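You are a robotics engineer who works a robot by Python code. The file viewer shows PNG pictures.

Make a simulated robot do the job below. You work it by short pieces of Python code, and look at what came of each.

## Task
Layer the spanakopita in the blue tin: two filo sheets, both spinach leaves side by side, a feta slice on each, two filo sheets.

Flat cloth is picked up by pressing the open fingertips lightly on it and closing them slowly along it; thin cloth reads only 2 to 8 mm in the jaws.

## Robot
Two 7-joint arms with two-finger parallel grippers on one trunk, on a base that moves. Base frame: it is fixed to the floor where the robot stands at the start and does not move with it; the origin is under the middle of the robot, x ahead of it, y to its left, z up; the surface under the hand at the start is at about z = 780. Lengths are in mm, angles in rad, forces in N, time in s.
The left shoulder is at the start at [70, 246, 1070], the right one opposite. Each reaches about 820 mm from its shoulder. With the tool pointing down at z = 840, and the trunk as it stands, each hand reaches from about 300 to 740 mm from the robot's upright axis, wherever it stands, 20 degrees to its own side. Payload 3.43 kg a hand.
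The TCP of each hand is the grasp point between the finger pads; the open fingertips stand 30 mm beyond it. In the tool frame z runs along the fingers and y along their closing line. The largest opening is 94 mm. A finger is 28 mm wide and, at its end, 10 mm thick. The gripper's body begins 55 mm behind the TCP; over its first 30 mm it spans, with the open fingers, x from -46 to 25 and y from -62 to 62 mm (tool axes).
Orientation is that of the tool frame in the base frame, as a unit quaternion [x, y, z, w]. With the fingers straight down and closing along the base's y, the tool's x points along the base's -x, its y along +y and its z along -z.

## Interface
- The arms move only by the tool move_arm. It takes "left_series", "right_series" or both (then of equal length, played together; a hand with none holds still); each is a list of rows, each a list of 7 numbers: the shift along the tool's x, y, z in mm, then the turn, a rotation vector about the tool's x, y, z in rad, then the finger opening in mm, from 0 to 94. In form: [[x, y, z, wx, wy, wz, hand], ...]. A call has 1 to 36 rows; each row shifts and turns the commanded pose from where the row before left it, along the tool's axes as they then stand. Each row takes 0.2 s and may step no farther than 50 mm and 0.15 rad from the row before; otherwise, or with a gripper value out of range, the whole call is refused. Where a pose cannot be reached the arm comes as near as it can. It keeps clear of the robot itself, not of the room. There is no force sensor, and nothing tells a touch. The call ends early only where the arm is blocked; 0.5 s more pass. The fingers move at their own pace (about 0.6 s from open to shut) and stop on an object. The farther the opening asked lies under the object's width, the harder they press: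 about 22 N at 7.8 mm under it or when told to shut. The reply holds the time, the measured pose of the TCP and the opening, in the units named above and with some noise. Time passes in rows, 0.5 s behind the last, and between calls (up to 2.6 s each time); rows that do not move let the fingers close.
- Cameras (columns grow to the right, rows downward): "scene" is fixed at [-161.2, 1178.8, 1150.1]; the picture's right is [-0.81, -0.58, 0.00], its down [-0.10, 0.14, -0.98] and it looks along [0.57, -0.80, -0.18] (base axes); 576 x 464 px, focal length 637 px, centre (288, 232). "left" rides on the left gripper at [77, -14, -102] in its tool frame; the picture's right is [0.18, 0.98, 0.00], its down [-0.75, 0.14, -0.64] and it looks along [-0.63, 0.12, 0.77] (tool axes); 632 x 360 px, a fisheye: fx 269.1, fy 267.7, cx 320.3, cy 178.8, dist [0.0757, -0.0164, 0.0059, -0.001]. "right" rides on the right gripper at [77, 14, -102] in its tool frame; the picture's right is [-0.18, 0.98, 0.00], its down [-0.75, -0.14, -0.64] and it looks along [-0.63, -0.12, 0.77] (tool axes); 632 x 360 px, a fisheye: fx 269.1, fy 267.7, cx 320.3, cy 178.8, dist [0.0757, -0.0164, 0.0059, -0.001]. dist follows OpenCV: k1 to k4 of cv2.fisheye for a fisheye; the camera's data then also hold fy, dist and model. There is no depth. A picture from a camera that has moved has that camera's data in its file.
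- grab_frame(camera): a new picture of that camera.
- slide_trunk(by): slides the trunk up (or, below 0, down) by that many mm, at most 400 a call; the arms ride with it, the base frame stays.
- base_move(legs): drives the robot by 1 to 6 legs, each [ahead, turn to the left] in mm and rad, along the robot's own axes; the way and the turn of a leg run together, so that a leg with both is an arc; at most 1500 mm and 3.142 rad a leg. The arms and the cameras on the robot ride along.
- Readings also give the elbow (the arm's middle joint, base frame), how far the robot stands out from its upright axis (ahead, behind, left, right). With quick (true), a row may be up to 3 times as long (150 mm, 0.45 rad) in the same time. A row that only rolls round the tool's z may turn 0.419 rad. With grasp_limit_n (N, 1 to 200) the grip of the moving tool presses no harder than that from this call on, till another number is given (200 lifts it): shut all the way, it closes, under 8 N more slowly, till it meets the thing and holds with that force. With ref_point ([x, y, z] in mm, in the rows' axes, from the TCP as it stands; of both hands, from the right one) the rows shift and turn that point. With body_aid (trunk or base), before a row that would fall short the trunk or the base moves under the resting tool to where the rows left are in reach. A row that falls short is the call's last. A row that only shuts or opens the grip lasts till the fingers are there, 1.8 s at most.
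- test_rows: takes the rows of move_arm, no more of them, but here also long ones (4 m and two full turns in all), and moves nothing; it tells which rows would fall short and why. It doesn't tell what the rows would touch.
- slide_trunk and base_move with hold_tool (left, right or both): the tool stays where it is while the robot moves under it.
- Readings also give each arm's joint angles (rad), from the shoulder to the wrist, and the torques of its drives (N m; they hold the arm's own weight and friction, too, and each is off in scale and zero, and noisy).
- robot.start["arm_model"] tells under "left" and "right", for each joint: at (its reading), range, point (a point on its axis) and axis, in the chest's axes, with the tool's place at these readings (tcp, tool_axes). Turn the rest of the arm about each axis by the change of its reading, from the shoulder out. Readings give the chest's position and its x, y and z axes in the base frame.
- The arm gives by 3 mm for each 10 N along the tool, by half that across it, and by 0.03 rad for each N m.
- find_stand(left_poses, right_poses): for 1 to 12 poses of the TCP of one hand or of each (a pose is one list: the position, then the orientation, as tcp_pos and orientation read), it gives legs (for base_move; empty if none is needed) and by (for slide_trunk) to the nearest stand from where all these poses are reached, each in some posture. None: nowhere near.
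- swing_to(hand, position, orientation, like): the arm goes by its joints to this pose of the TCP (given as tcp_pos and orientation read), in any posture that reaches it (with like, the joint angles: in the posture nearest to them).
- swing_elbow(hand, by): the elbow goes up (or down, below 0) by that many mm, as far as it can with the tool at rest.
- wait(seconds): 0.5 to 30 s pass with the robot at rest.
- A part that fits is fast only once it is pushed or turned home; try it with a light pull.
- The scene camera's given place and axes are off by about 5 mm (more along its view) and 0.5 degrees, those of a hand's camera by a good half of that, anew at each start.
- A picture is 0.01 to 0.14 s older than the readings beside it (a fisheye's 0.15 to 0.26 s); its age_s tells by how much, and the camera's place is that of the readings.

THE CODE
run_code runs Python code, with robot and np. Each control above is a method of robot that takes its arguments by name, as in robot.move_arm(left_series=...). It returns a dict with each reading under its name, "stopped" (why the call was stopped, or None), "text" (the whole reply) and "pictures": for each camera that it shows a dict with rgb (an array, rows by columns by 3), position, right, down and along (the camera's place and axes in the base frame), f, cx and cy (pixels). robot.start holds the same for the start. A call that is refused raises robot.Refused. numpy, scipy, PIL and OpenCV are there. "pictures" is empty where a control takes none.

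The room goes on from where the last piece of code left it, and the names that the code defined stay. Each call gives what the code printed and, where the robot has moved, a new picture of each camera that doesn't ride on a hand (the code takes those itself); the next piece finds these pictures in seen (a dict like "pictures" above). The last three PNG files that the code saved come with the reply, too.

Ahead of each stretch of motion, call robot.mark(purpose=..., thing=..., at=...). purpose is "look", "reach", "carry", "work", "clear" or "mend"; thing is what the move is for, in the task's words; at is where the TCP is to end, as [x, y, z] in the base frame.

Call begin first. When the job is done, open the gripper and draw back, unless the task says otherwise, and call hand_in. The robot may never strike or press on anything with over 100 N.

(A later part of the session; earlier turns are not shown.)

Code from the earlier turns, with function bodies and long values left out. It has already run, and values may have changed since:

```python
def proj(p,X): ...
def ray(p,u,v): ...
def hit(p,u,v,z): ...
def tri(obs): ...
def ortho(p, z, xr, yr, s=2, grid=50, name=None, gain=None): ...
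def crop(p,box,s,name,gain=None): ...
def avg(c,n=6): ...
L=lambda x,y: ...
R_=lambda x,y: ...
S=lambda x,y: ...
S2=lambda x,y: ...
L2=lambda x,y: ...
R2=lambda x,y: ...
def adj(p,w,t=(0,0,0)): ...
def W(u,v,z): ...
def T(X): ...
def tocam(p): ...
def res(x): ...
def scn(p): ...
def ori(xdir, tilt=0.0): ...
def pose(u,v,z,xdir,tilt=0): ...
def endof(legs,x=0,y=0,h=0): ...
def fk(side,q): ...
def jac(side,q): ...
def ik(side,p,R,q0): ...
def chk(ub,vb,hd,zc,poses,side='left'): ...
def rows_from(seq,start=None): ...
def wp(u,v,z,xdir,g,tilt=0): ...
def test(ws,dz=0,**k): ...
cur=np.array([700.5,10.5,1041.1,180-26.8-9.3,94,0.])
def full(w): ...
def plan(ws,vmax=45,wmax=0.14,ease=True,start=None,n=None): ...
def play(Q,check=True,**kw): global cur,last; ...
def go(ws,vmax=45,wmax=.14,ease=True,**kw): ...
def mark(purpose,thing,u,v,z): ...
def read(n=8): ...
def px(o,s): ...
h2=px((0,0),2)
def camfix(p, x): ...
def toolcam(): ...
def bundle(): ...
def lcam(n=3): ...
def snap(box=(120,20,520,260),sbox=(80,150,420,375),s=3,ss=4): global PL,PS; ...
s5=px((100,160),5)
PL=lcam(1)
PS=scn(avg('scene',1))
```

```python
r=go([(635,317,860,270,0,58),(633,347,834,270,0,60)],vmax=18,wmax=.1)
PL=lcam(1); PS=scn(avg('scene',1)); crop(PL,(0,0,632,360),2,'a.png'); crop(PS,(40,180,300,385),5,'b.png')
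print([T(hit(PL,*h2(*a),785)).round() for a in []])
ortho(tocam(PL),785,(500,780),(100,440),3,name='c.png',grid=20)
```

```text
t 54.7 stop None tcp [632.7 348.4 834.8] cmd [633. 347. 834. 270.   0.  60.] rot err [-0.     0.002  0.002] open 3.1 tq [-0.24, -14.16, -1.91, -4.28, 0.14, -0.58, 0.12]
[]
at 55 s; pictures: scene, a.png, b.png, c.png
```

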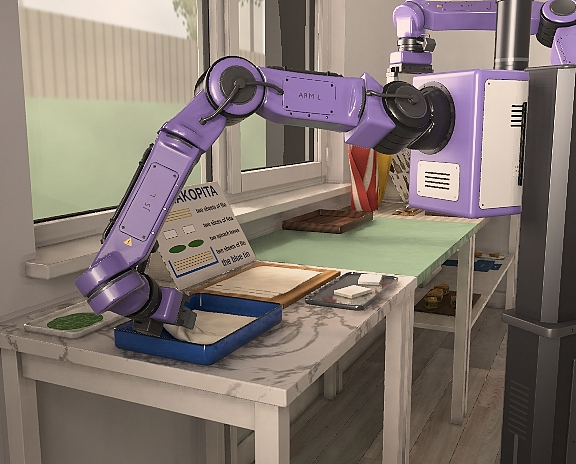

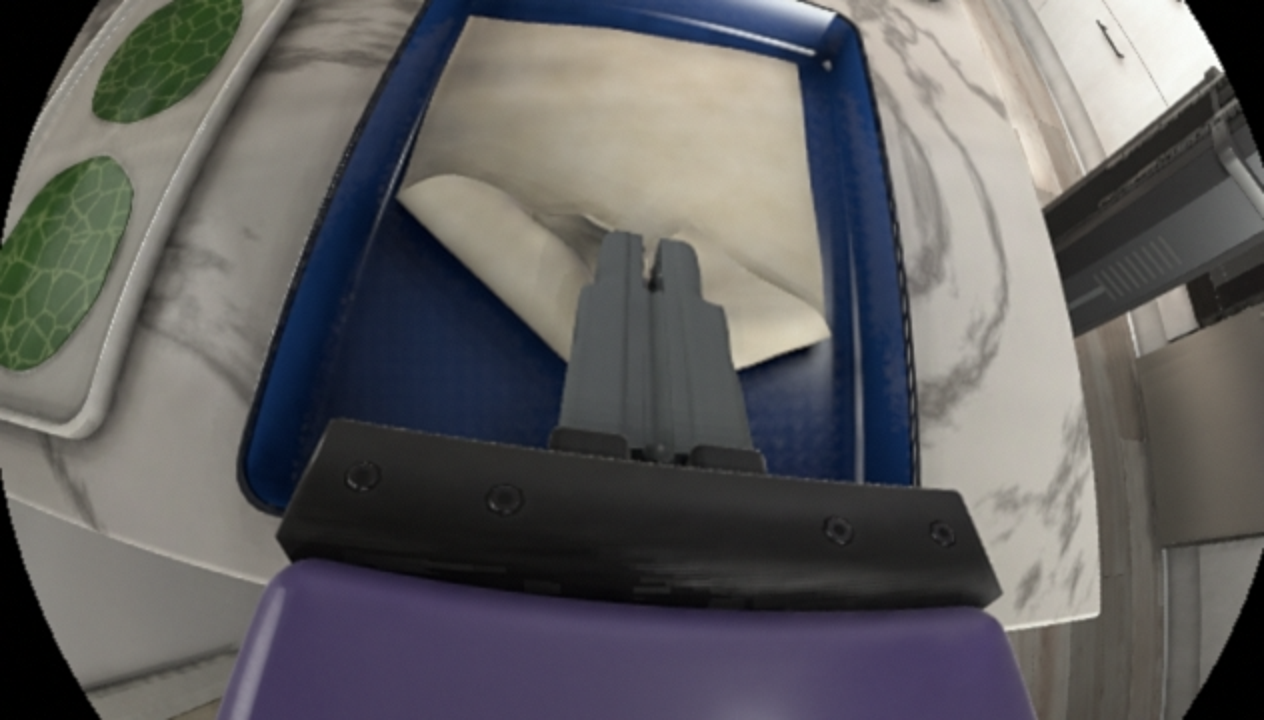

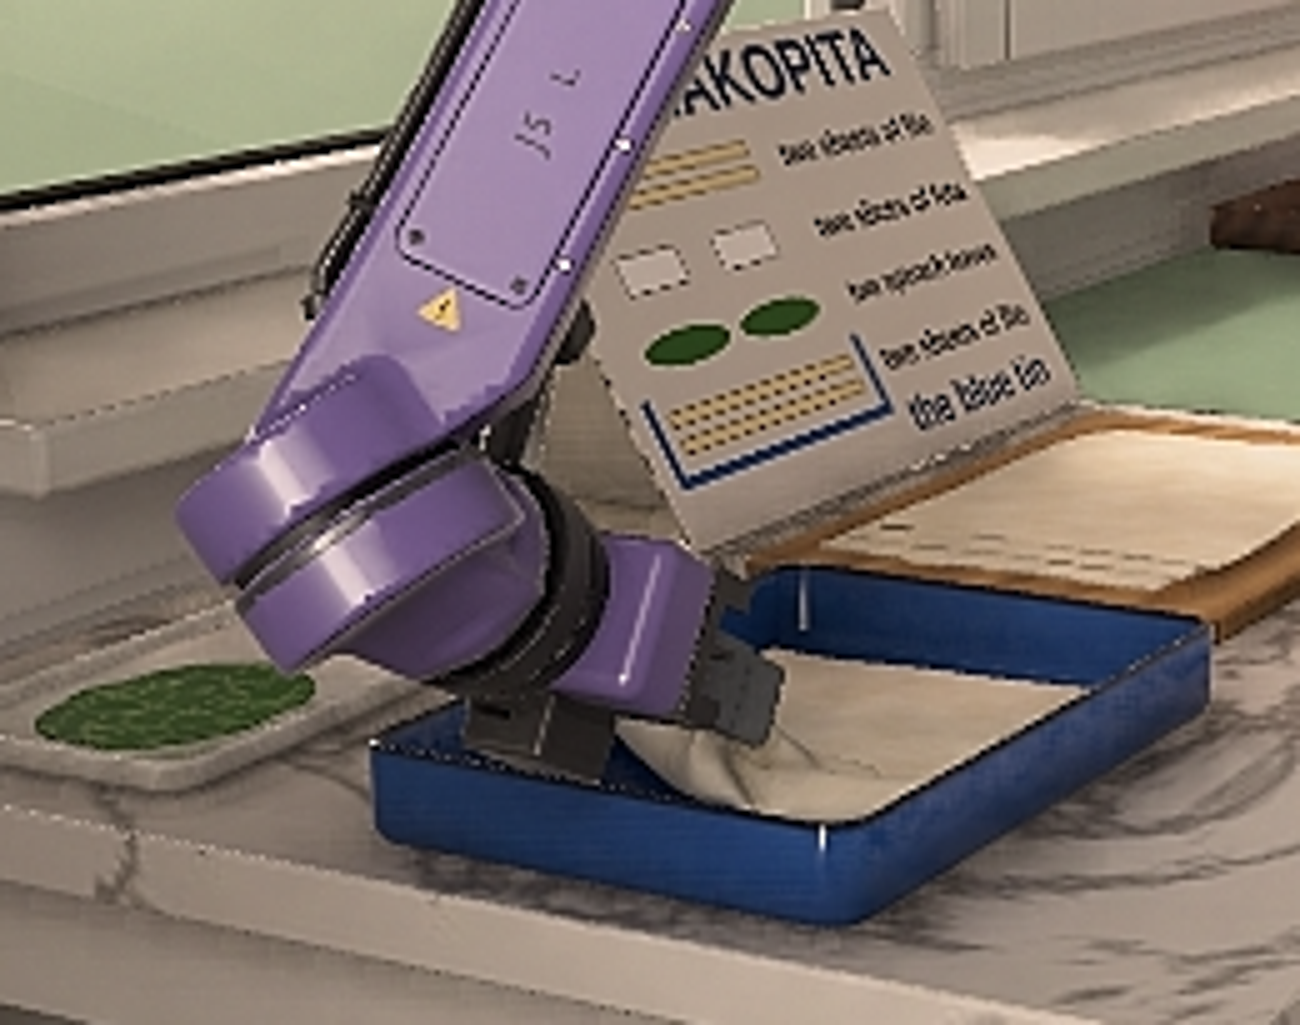

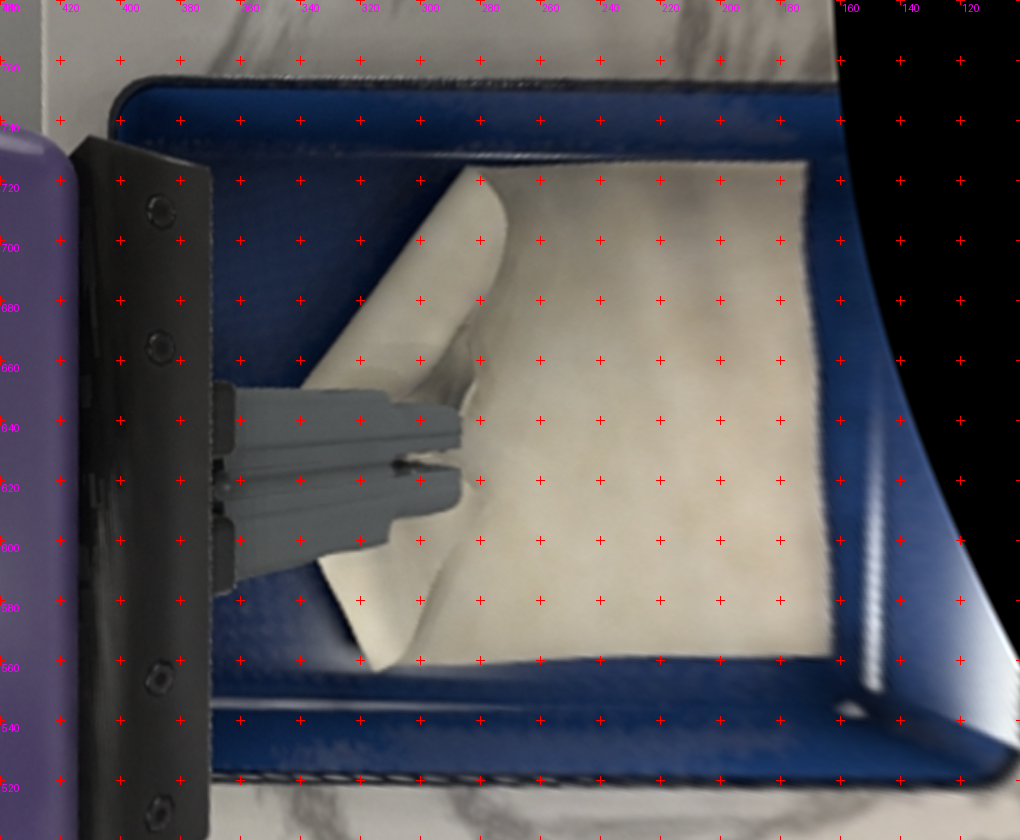

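```python
mark('clear','first filo sheet',635,375,900)
Q=[[633,347,834,270,20,60],[633,349,837,270,45,60],[633,356,848,270,60,59],[634,366,868,270,60,55],[635,372,890,270,60,49],[635,372,905,270,60,44]]
r=play(Q)
PL=lcam(1); PS=scn(avg('scene',1)); crop(PL,(0,0,632,360),2,'a.png'); crop(PS,(40,180,300,385),5,'b.png')
```

```text
t 56.9 stop None tcp [636.  373.2 905.3] cmd [635 372 905 270  60  44] rot err [-0.     0.    -0.003] open 60.5 tq [1.5, -13.53, -3.57, -3.71, -0.07, -0.54, 0.24]
at 57 s; pictures: scene, a.png, b.png
```

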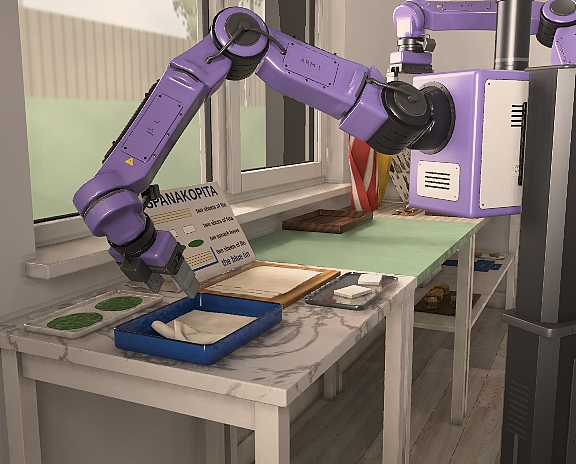

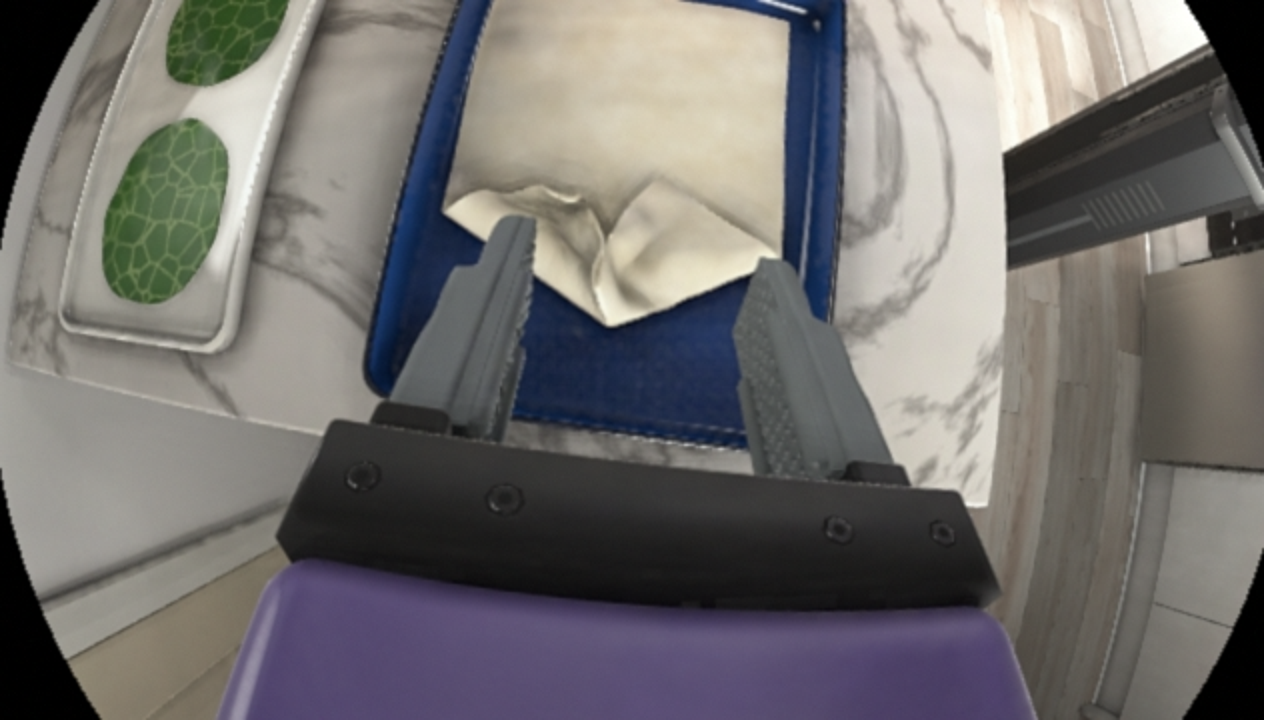

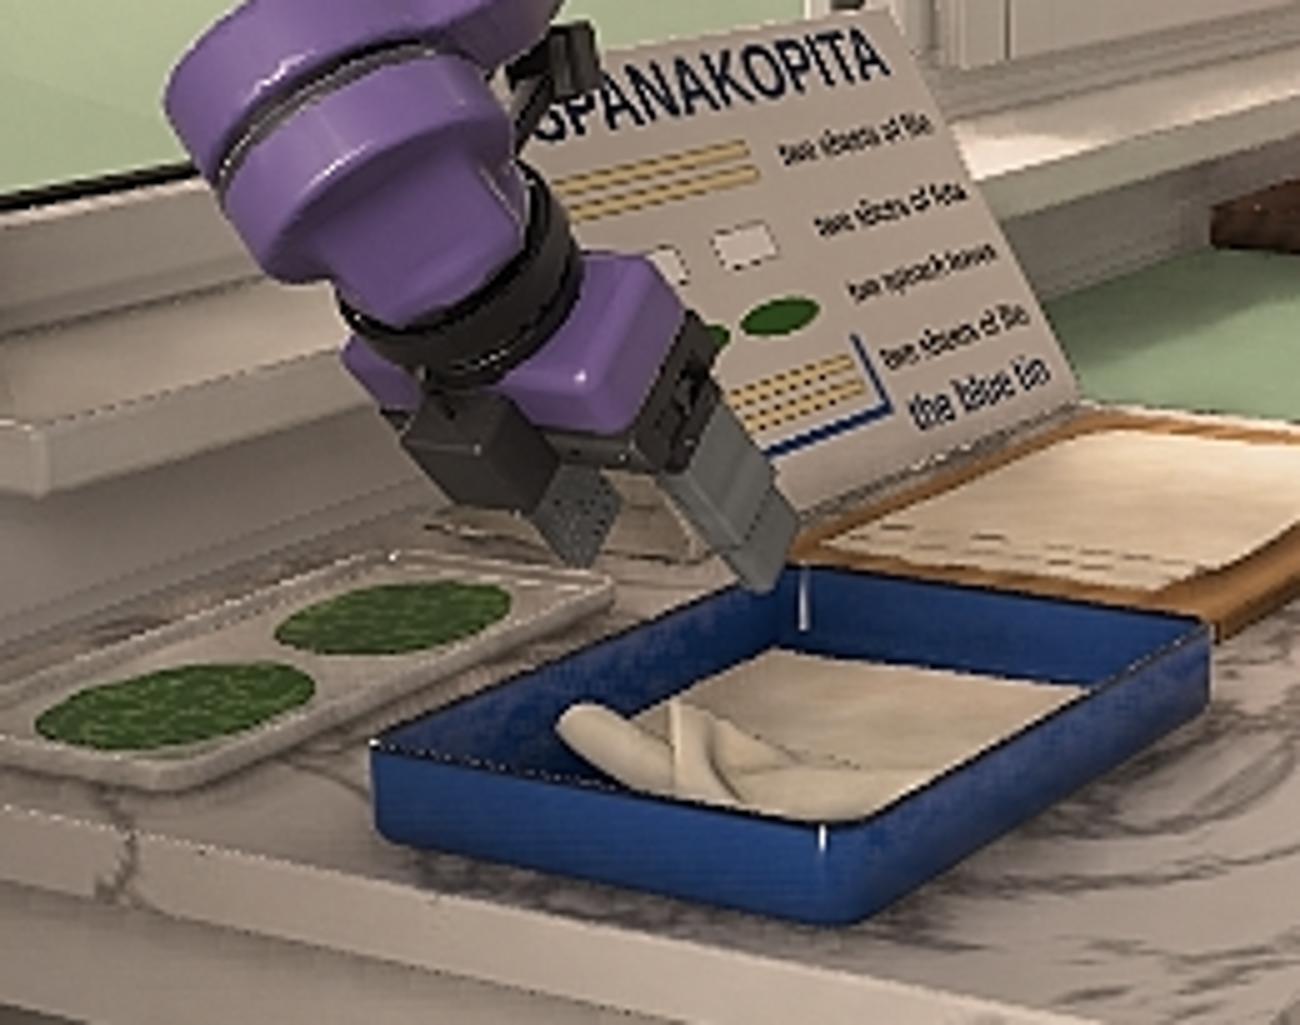

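```python
cur=np.array(cur,float)
PL=lcam(4); PS=scn(avg('scene',4)); crop(PL,(205,60,415,190),6,'a.png',gain=(40,230)); crop(PS,(135,295,255,350),10,'b.png',gain=(30,190))
ortho(tocam(PL),790,(530,750),(230,410),5,name='c.png',grid=20,gain=(40,230))
```

```text
at 57 s; pictures: a.png, b.png, c.png
```

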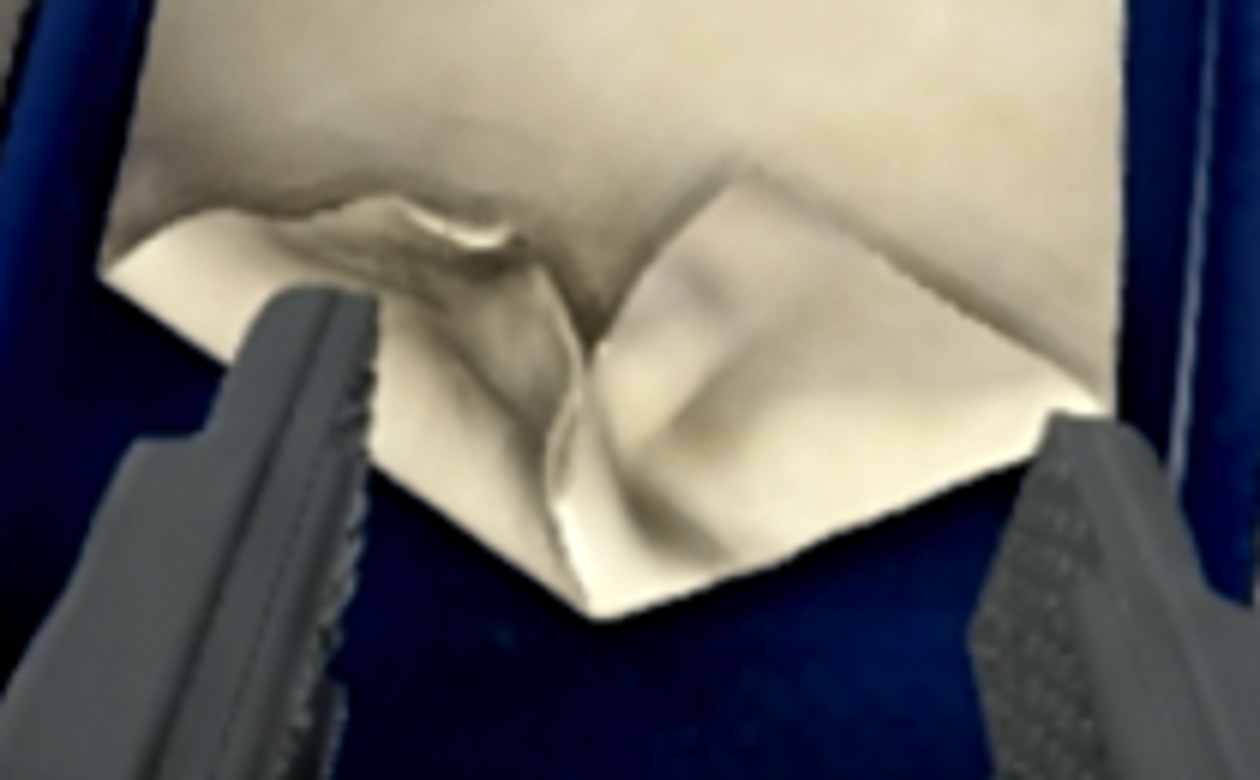

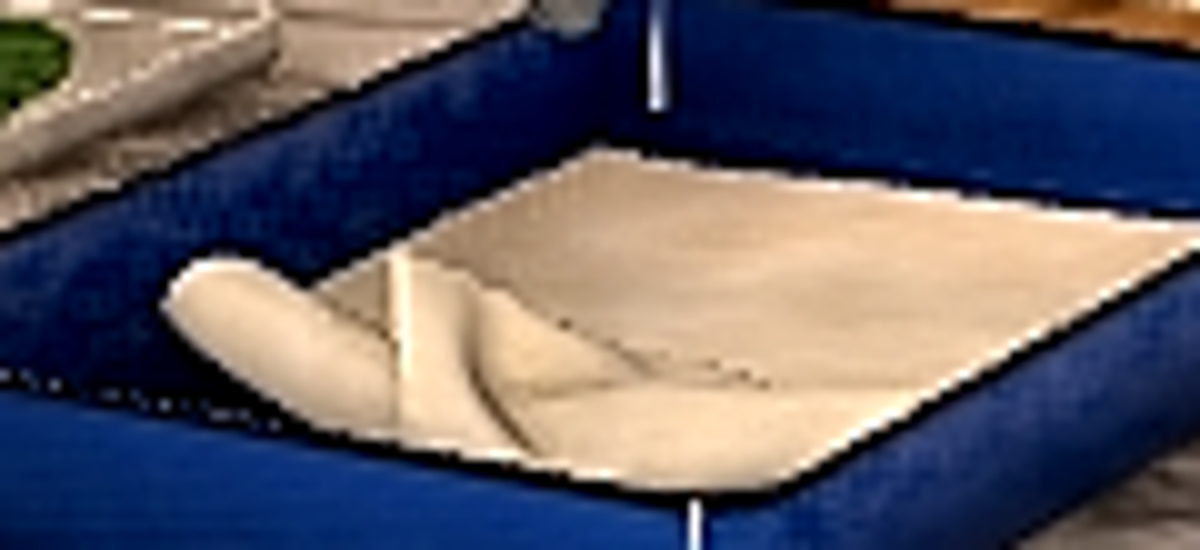

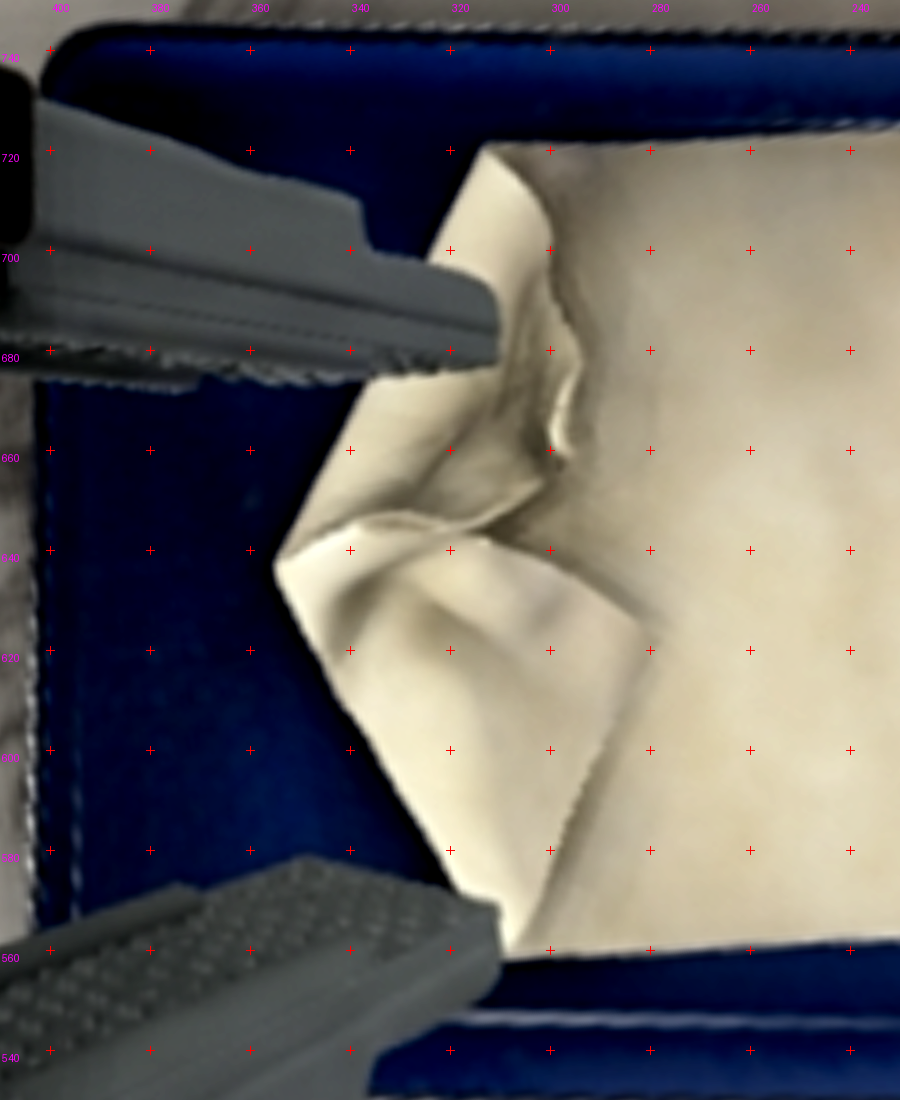

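```python
mark('mend','folded corners of the first filo sheet',641,275,817)
r=go([(639,310,880,270,20,18),(641,272,840,270,0,2),(641,268,817.5,270,0,0)],vmax=30,wmax=.13)
PL=lcam(1); PS=scn(avg('scene',1)); crop(PL,(0,0,632,360),2,'a.png'); crop(PS,(100,250,300,385),6,'b.png')
```

```text
t 59.0 stop None tcp [640.4 268.4 815.1] cmd [641.  268.  817.5 270.    0.   -0. ] rot err [ 0.002 -0.001 -0.001] open 0.0 tq [8.64, -4.37, -5.32, -1.05, -0.03, 0.05, 0.18]
at 59 s; pictures: scene, a.png, b.png
```

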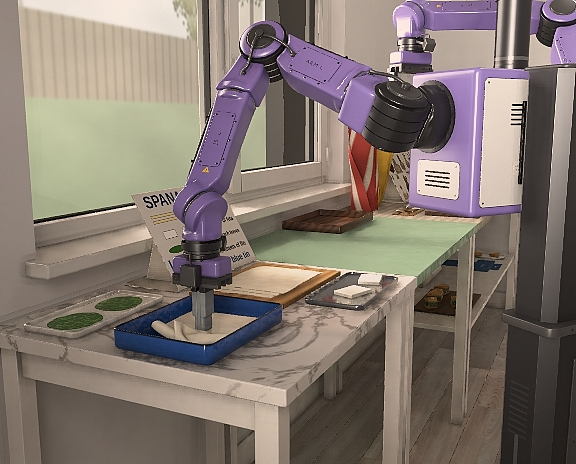

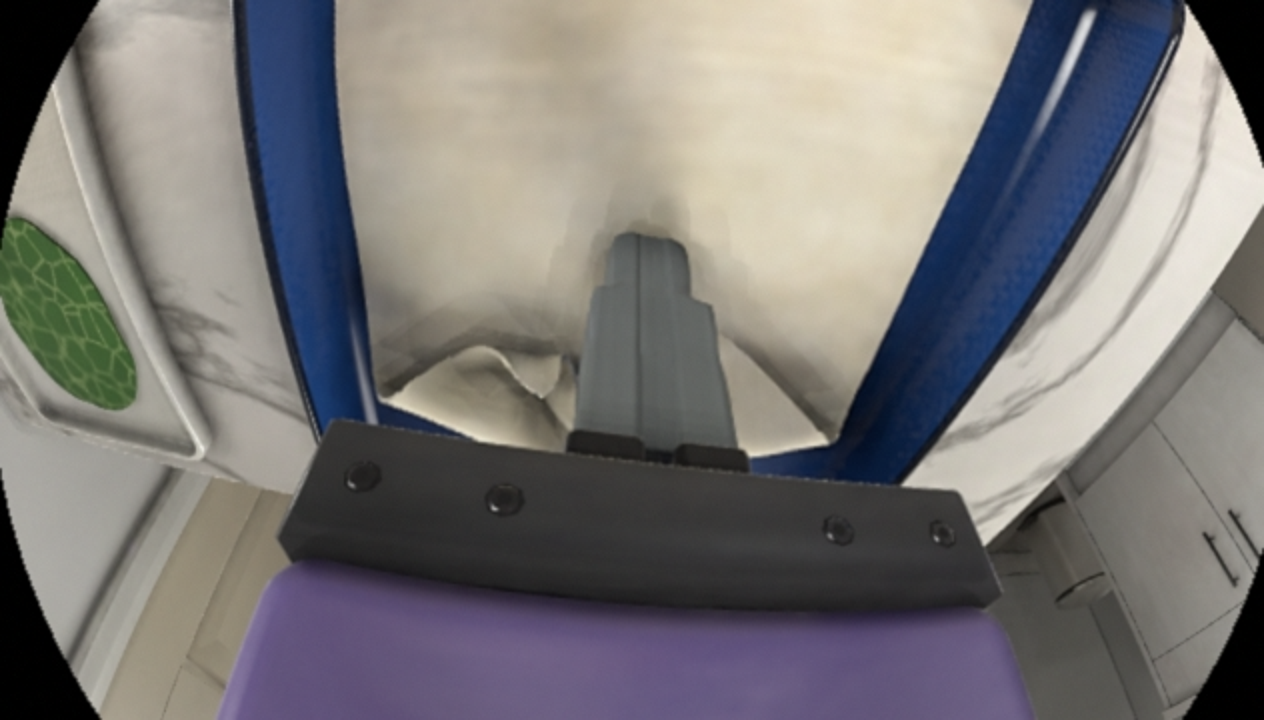

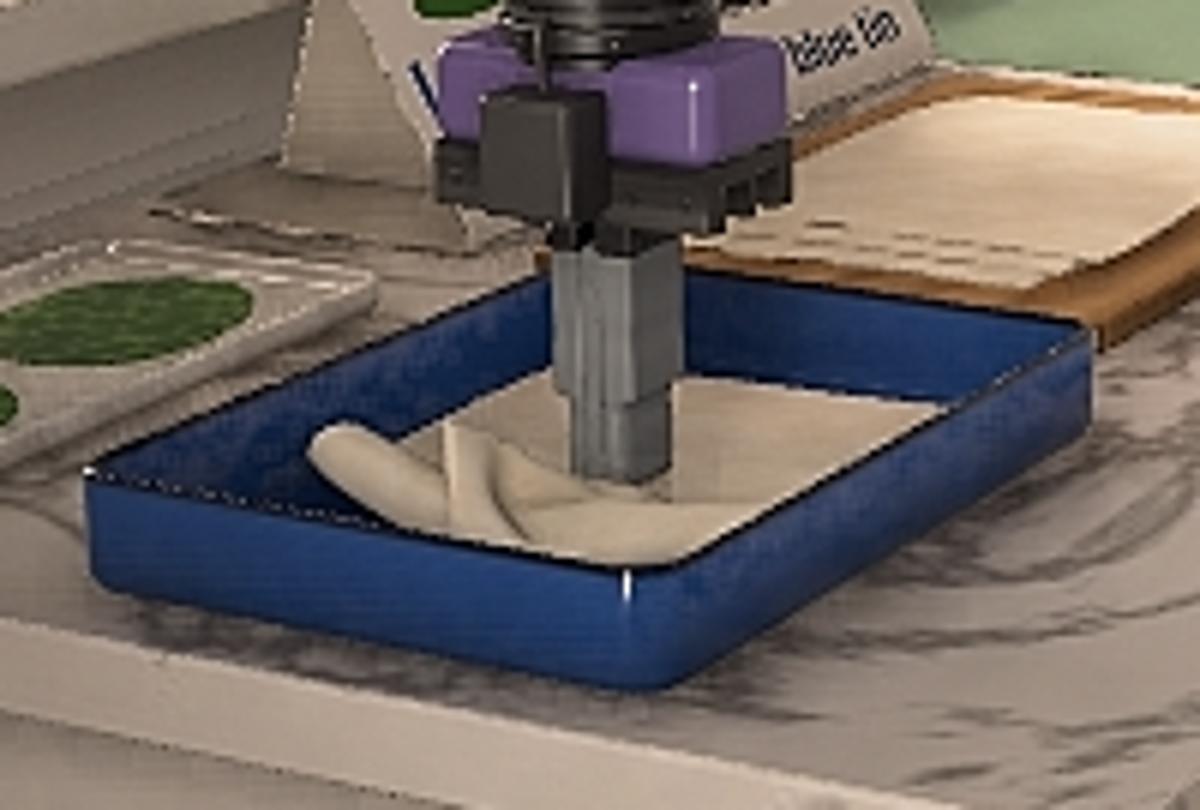

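```python
mark('mend','folded corners of the first filo sheet',641,335,819)
Q=[[641,271,819.5,270,0,0],[641,282,820,270,0,0],[641,294,820,270,4,0],[641,304,820,270,16,0],[641,311,820,270,32,0],[641,317,820,270,48,0],[641,323,820,270,64,0],[641,329,820,270,80,0],[641,334,820,270,94,0]]
r=play(np.array(Q,float))
PL=lcam(1); PS=scn(avg('scene',1)); crop(PL,(0,0,632,360),2,'a.png'); crop(PS,(100,250,300,385),6,'b.png')
```

```text
t 61.3 stop None tcp [640.5 335.1 819.6] cmd [641. 334. 820. 270.  94.   0.] rot err [-0.002  0.004  0.001] open 93.9 tq [7.35, -5.37, -6.13, -2.04, -0.11, -0.01, 0.14]
at 61 s; pictures: scene, a.png, b.png
```

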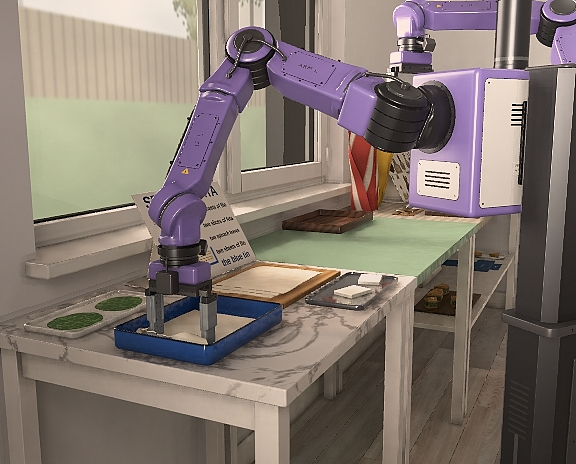

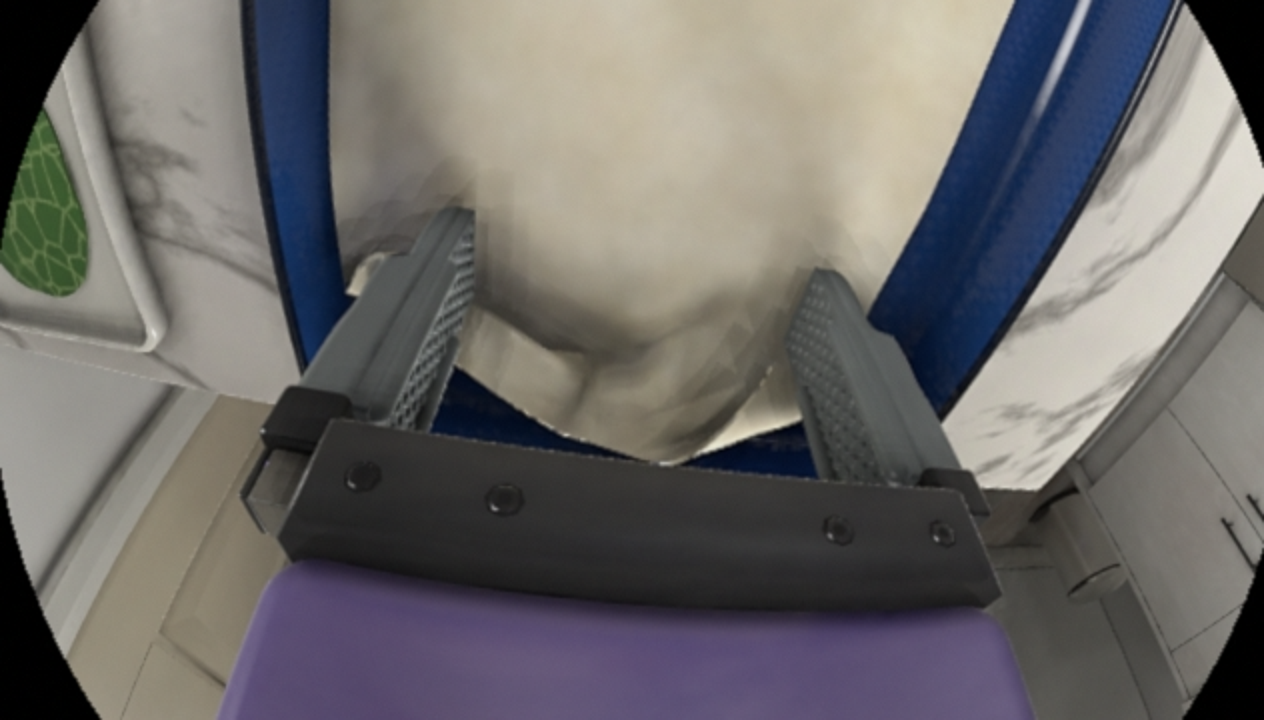

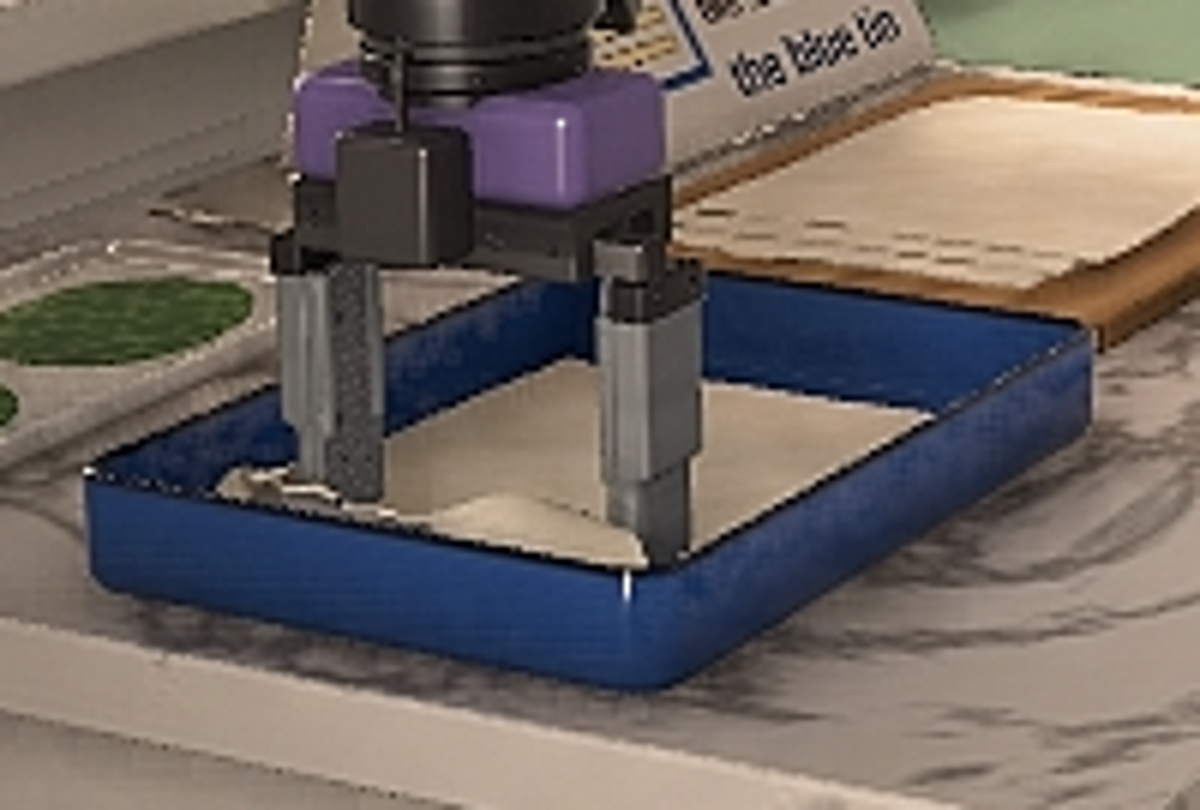

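```python
mark('mend','folded corners of the first filo sheet',641,370,820)
Q=[[641,342,819.5,270,94,0],[641,353,819.5,270,94,0],[641,363,819.5,270,94,0],[641,370,820,270,94,0]]
r=play(np.array(Q,float))
PL=lcam(1); PS=scn(avg('scene',2)); crop(PL,(0,0,632,360),2,'a.png'); crop(PS,(100,250,300,385),6,'b.png')
ortho(tocam(PL),786,(530,750),(290,430),5,name='c.png',grid=20,gain=(20,230))
```

```text
t 62.6 stop None tcp [641.8 369.9 821.6] cmd [641. 370. 820. 270.  94.   0.] rot err [-0.002  0.004 -0.002] open 93.9 tq [5.44, -5.75, -6.36, -2.23, -0.16, -0.03, 0.16]
at 63 s; pictures: scene, a.png, b.png, c.png
```

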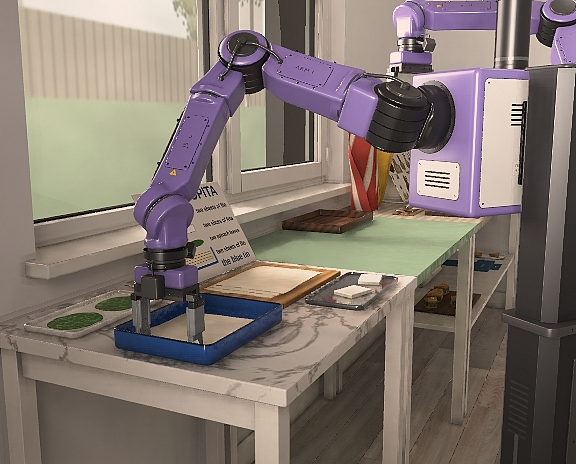

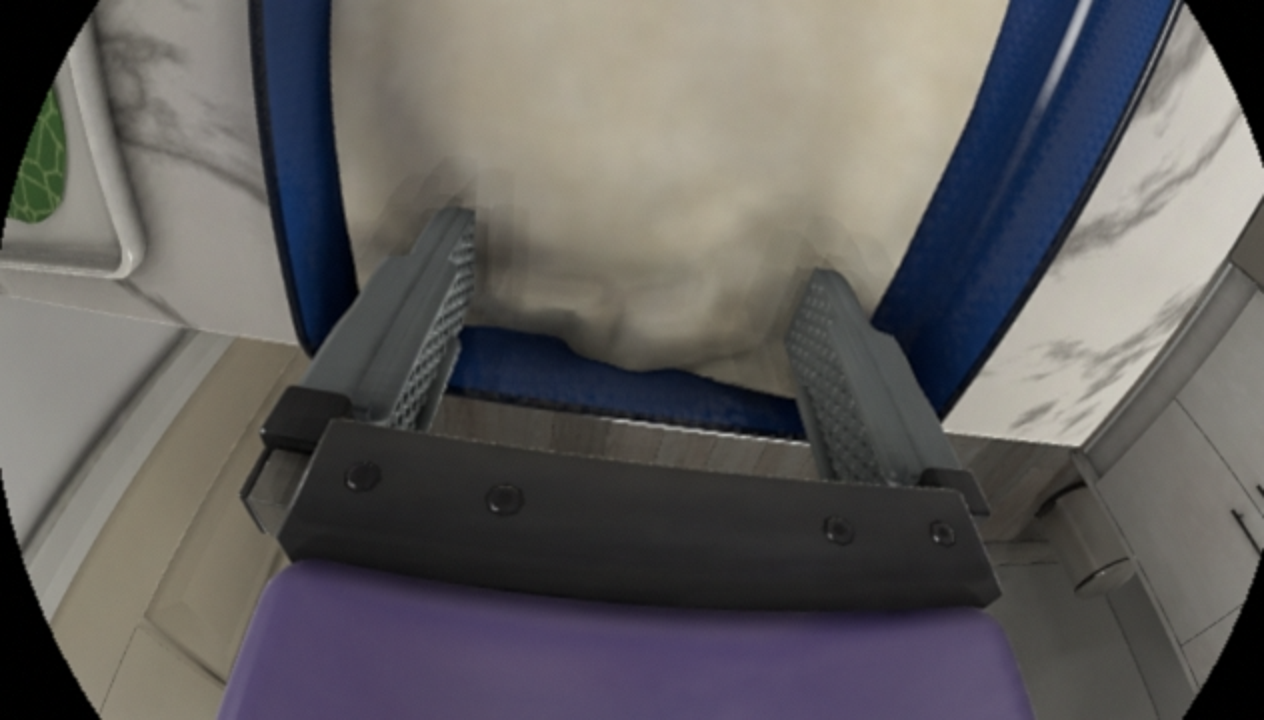

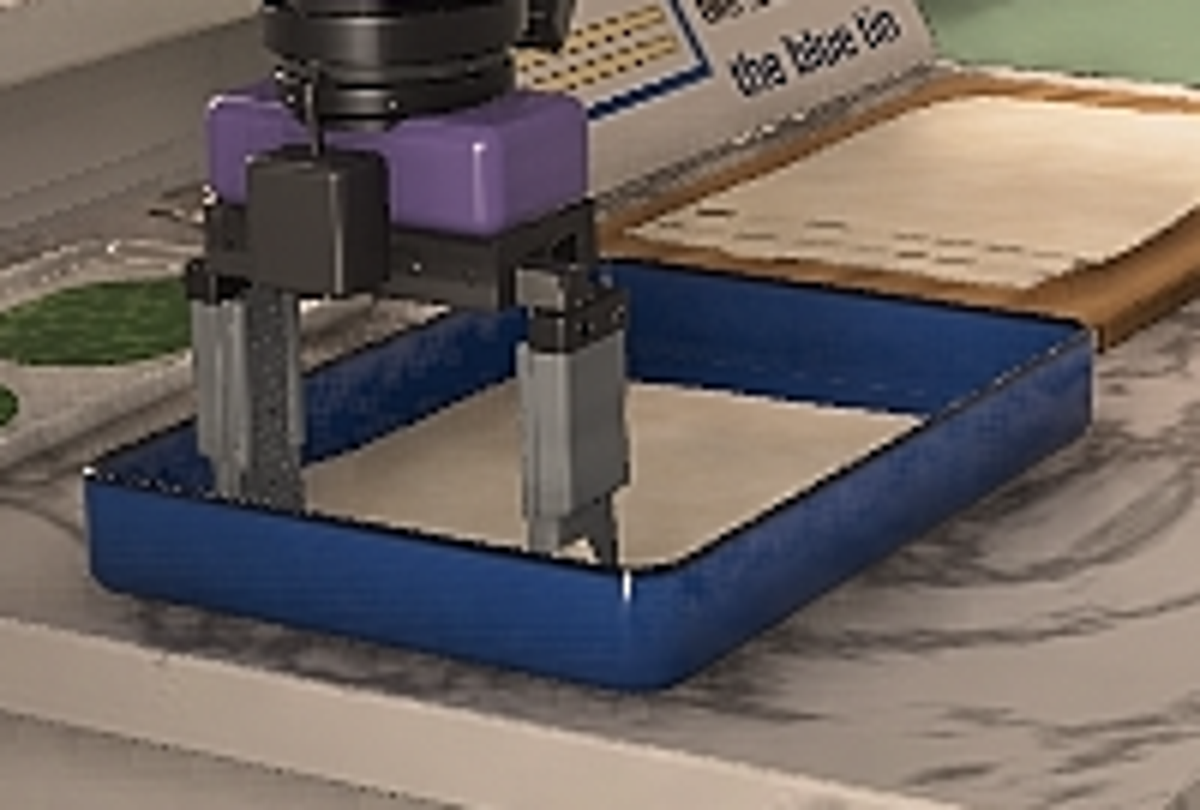

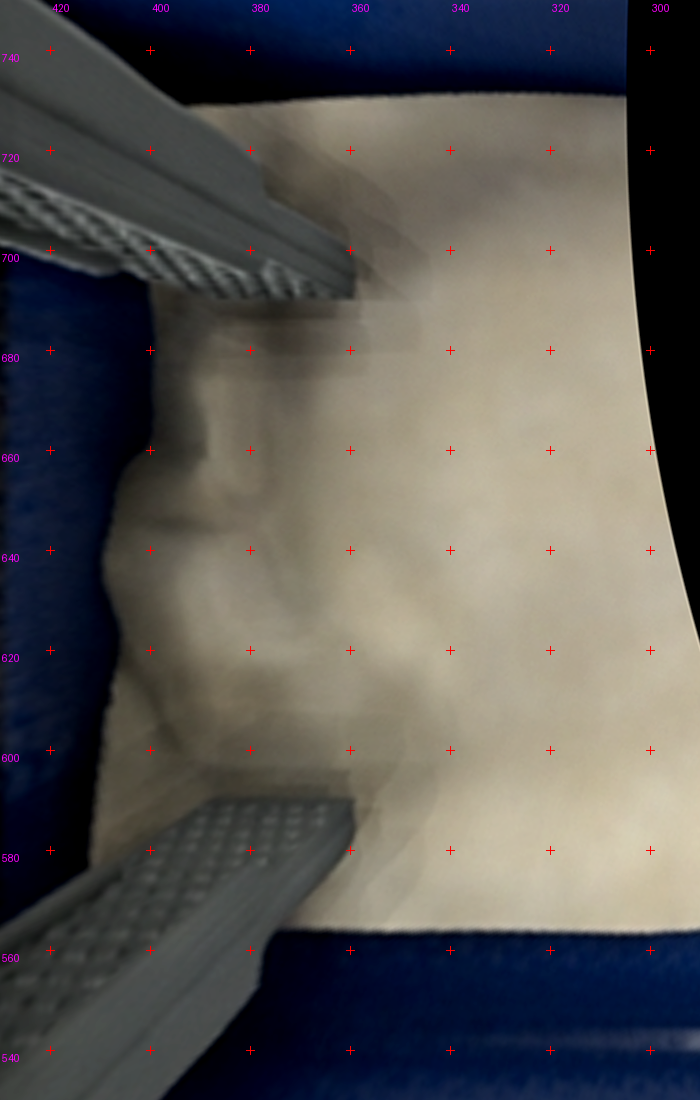

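```python
s6=px((100,250),6); print(T(hit(PS,*s6(850,407),785)).round(),T(hit(PS,*s6(660,383),785)).round())
mark('mend','first filo sheet, centre it',645,215,814)
r=go([(641,364,850,270,94),(643,310,880,270,94),(645,240,872,270,94)],vmax=30)
PL=lcam(2); PS=scn(avg('scene',2)); crop(PL,(0,0,632,360),2,'a.png'); crop(PS,(100,250,300,385),6,'b.png')
ortho(tocam(PL),786,(530,750),(160,430),4,name='c.png',grid=20,gain=(20,230))
```

```text
[616. 170. 785.] [685. 174. 785.]
t 64.8 stop None tcp [643.8 242.2 872.7] cmd [645. 240. 872. 270.  94.   0.] rot err [-0.003  0.003 -0.002] open 93.9 tq [7.94, -4.05, -5.17, -2.1, -0.01, 0.07, 0.14]
at 65 s; pictures: scene, a.png, b.png, c.png
```

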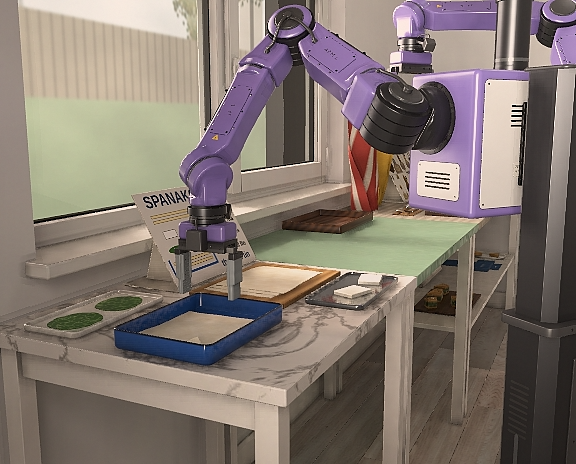

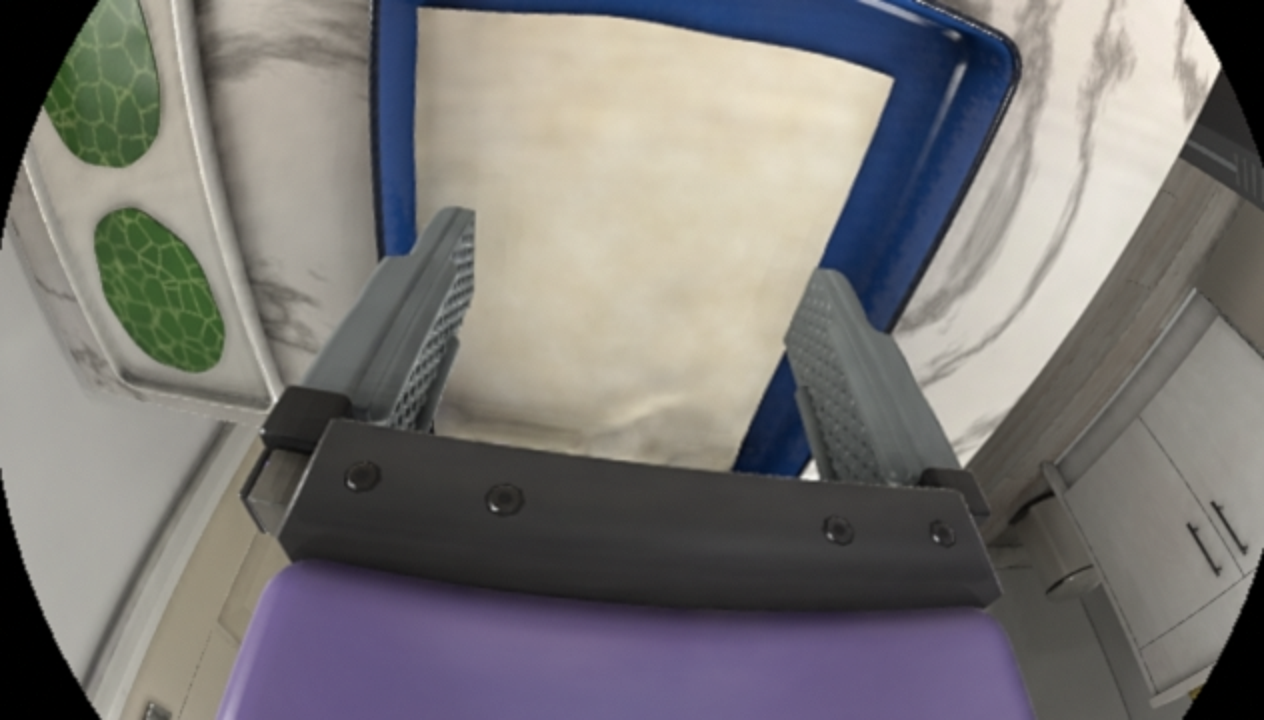

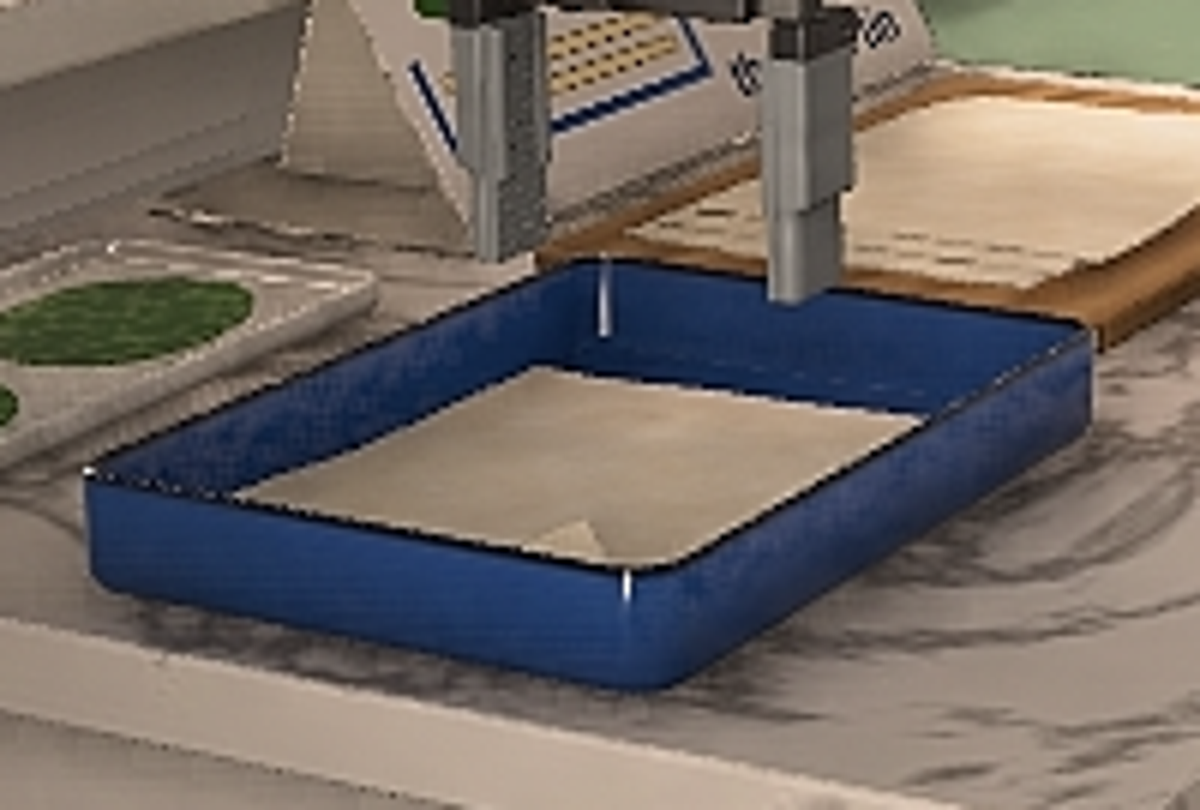

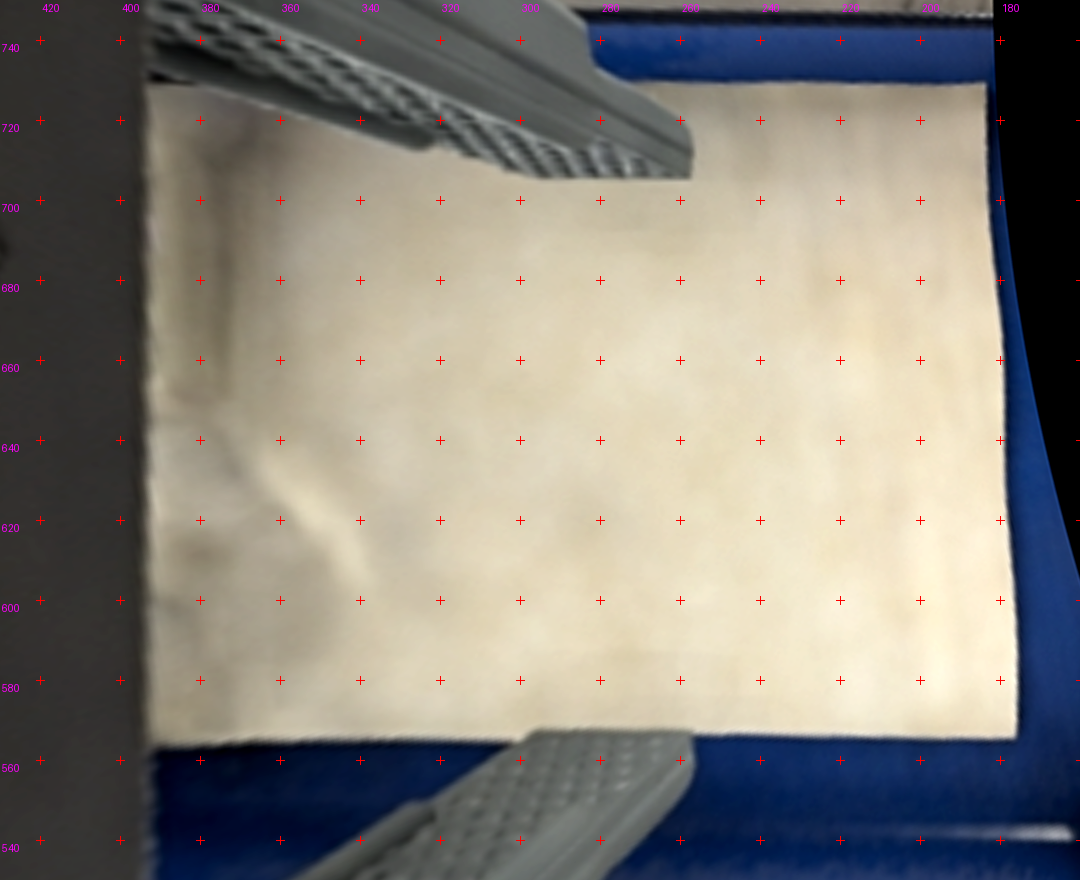

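```python
print([T(hit(PS,*s6(585,522),z)).round() for z in (790,800,810,820)])
r=go([(647,218,835,270,94),(647,215,818,270,94),(647,215,813.5,270,94)],vmax=20)
Q=[[645.5,211,813.5,270,94,0],[643,205,813.5,270,94,0],[640.5,199,813.5,270,94,0],[638.5,194,813.5,270,94,0]]
if T(r['left_tcp_pos'])[2]<814.2: print('no contact seen')
else: r=play(np.array(Q,float))
PL=lcam(2); PS=scn(avg('scene',2)); crop(PL,(0,0,632,360),2,'a.png'); crop(PS,(100,250,300,385),6,'b.png')
```

```text
[array([622., 310., 790.]), array([606., 334., 800.]), array([589., 358., 810.]), array([573., 382., 820.])]
t 66.4 stop None tcp [646.3 217.  816.4] cmd [647.  215.  813.5 270.   94.    0. ] rot err [-0.     0.003 -0.002] open 93.8 tq [8.14, -3.0, -4.02, 0.04, -0.29, -0.13, 0.23]
t 67.7 stop None tcp [637.5 195.6 815.4] cmd [638.5 194.  813.5 270.   94.    0. ] rot err [-0.001 -0.002 -0.001] open 93.9 tq [9.25, -3.64, -3.09, -0.07, -0.08, -0.16, 0.18]
at 68 s; pictures: scene, a.png, b.png
```

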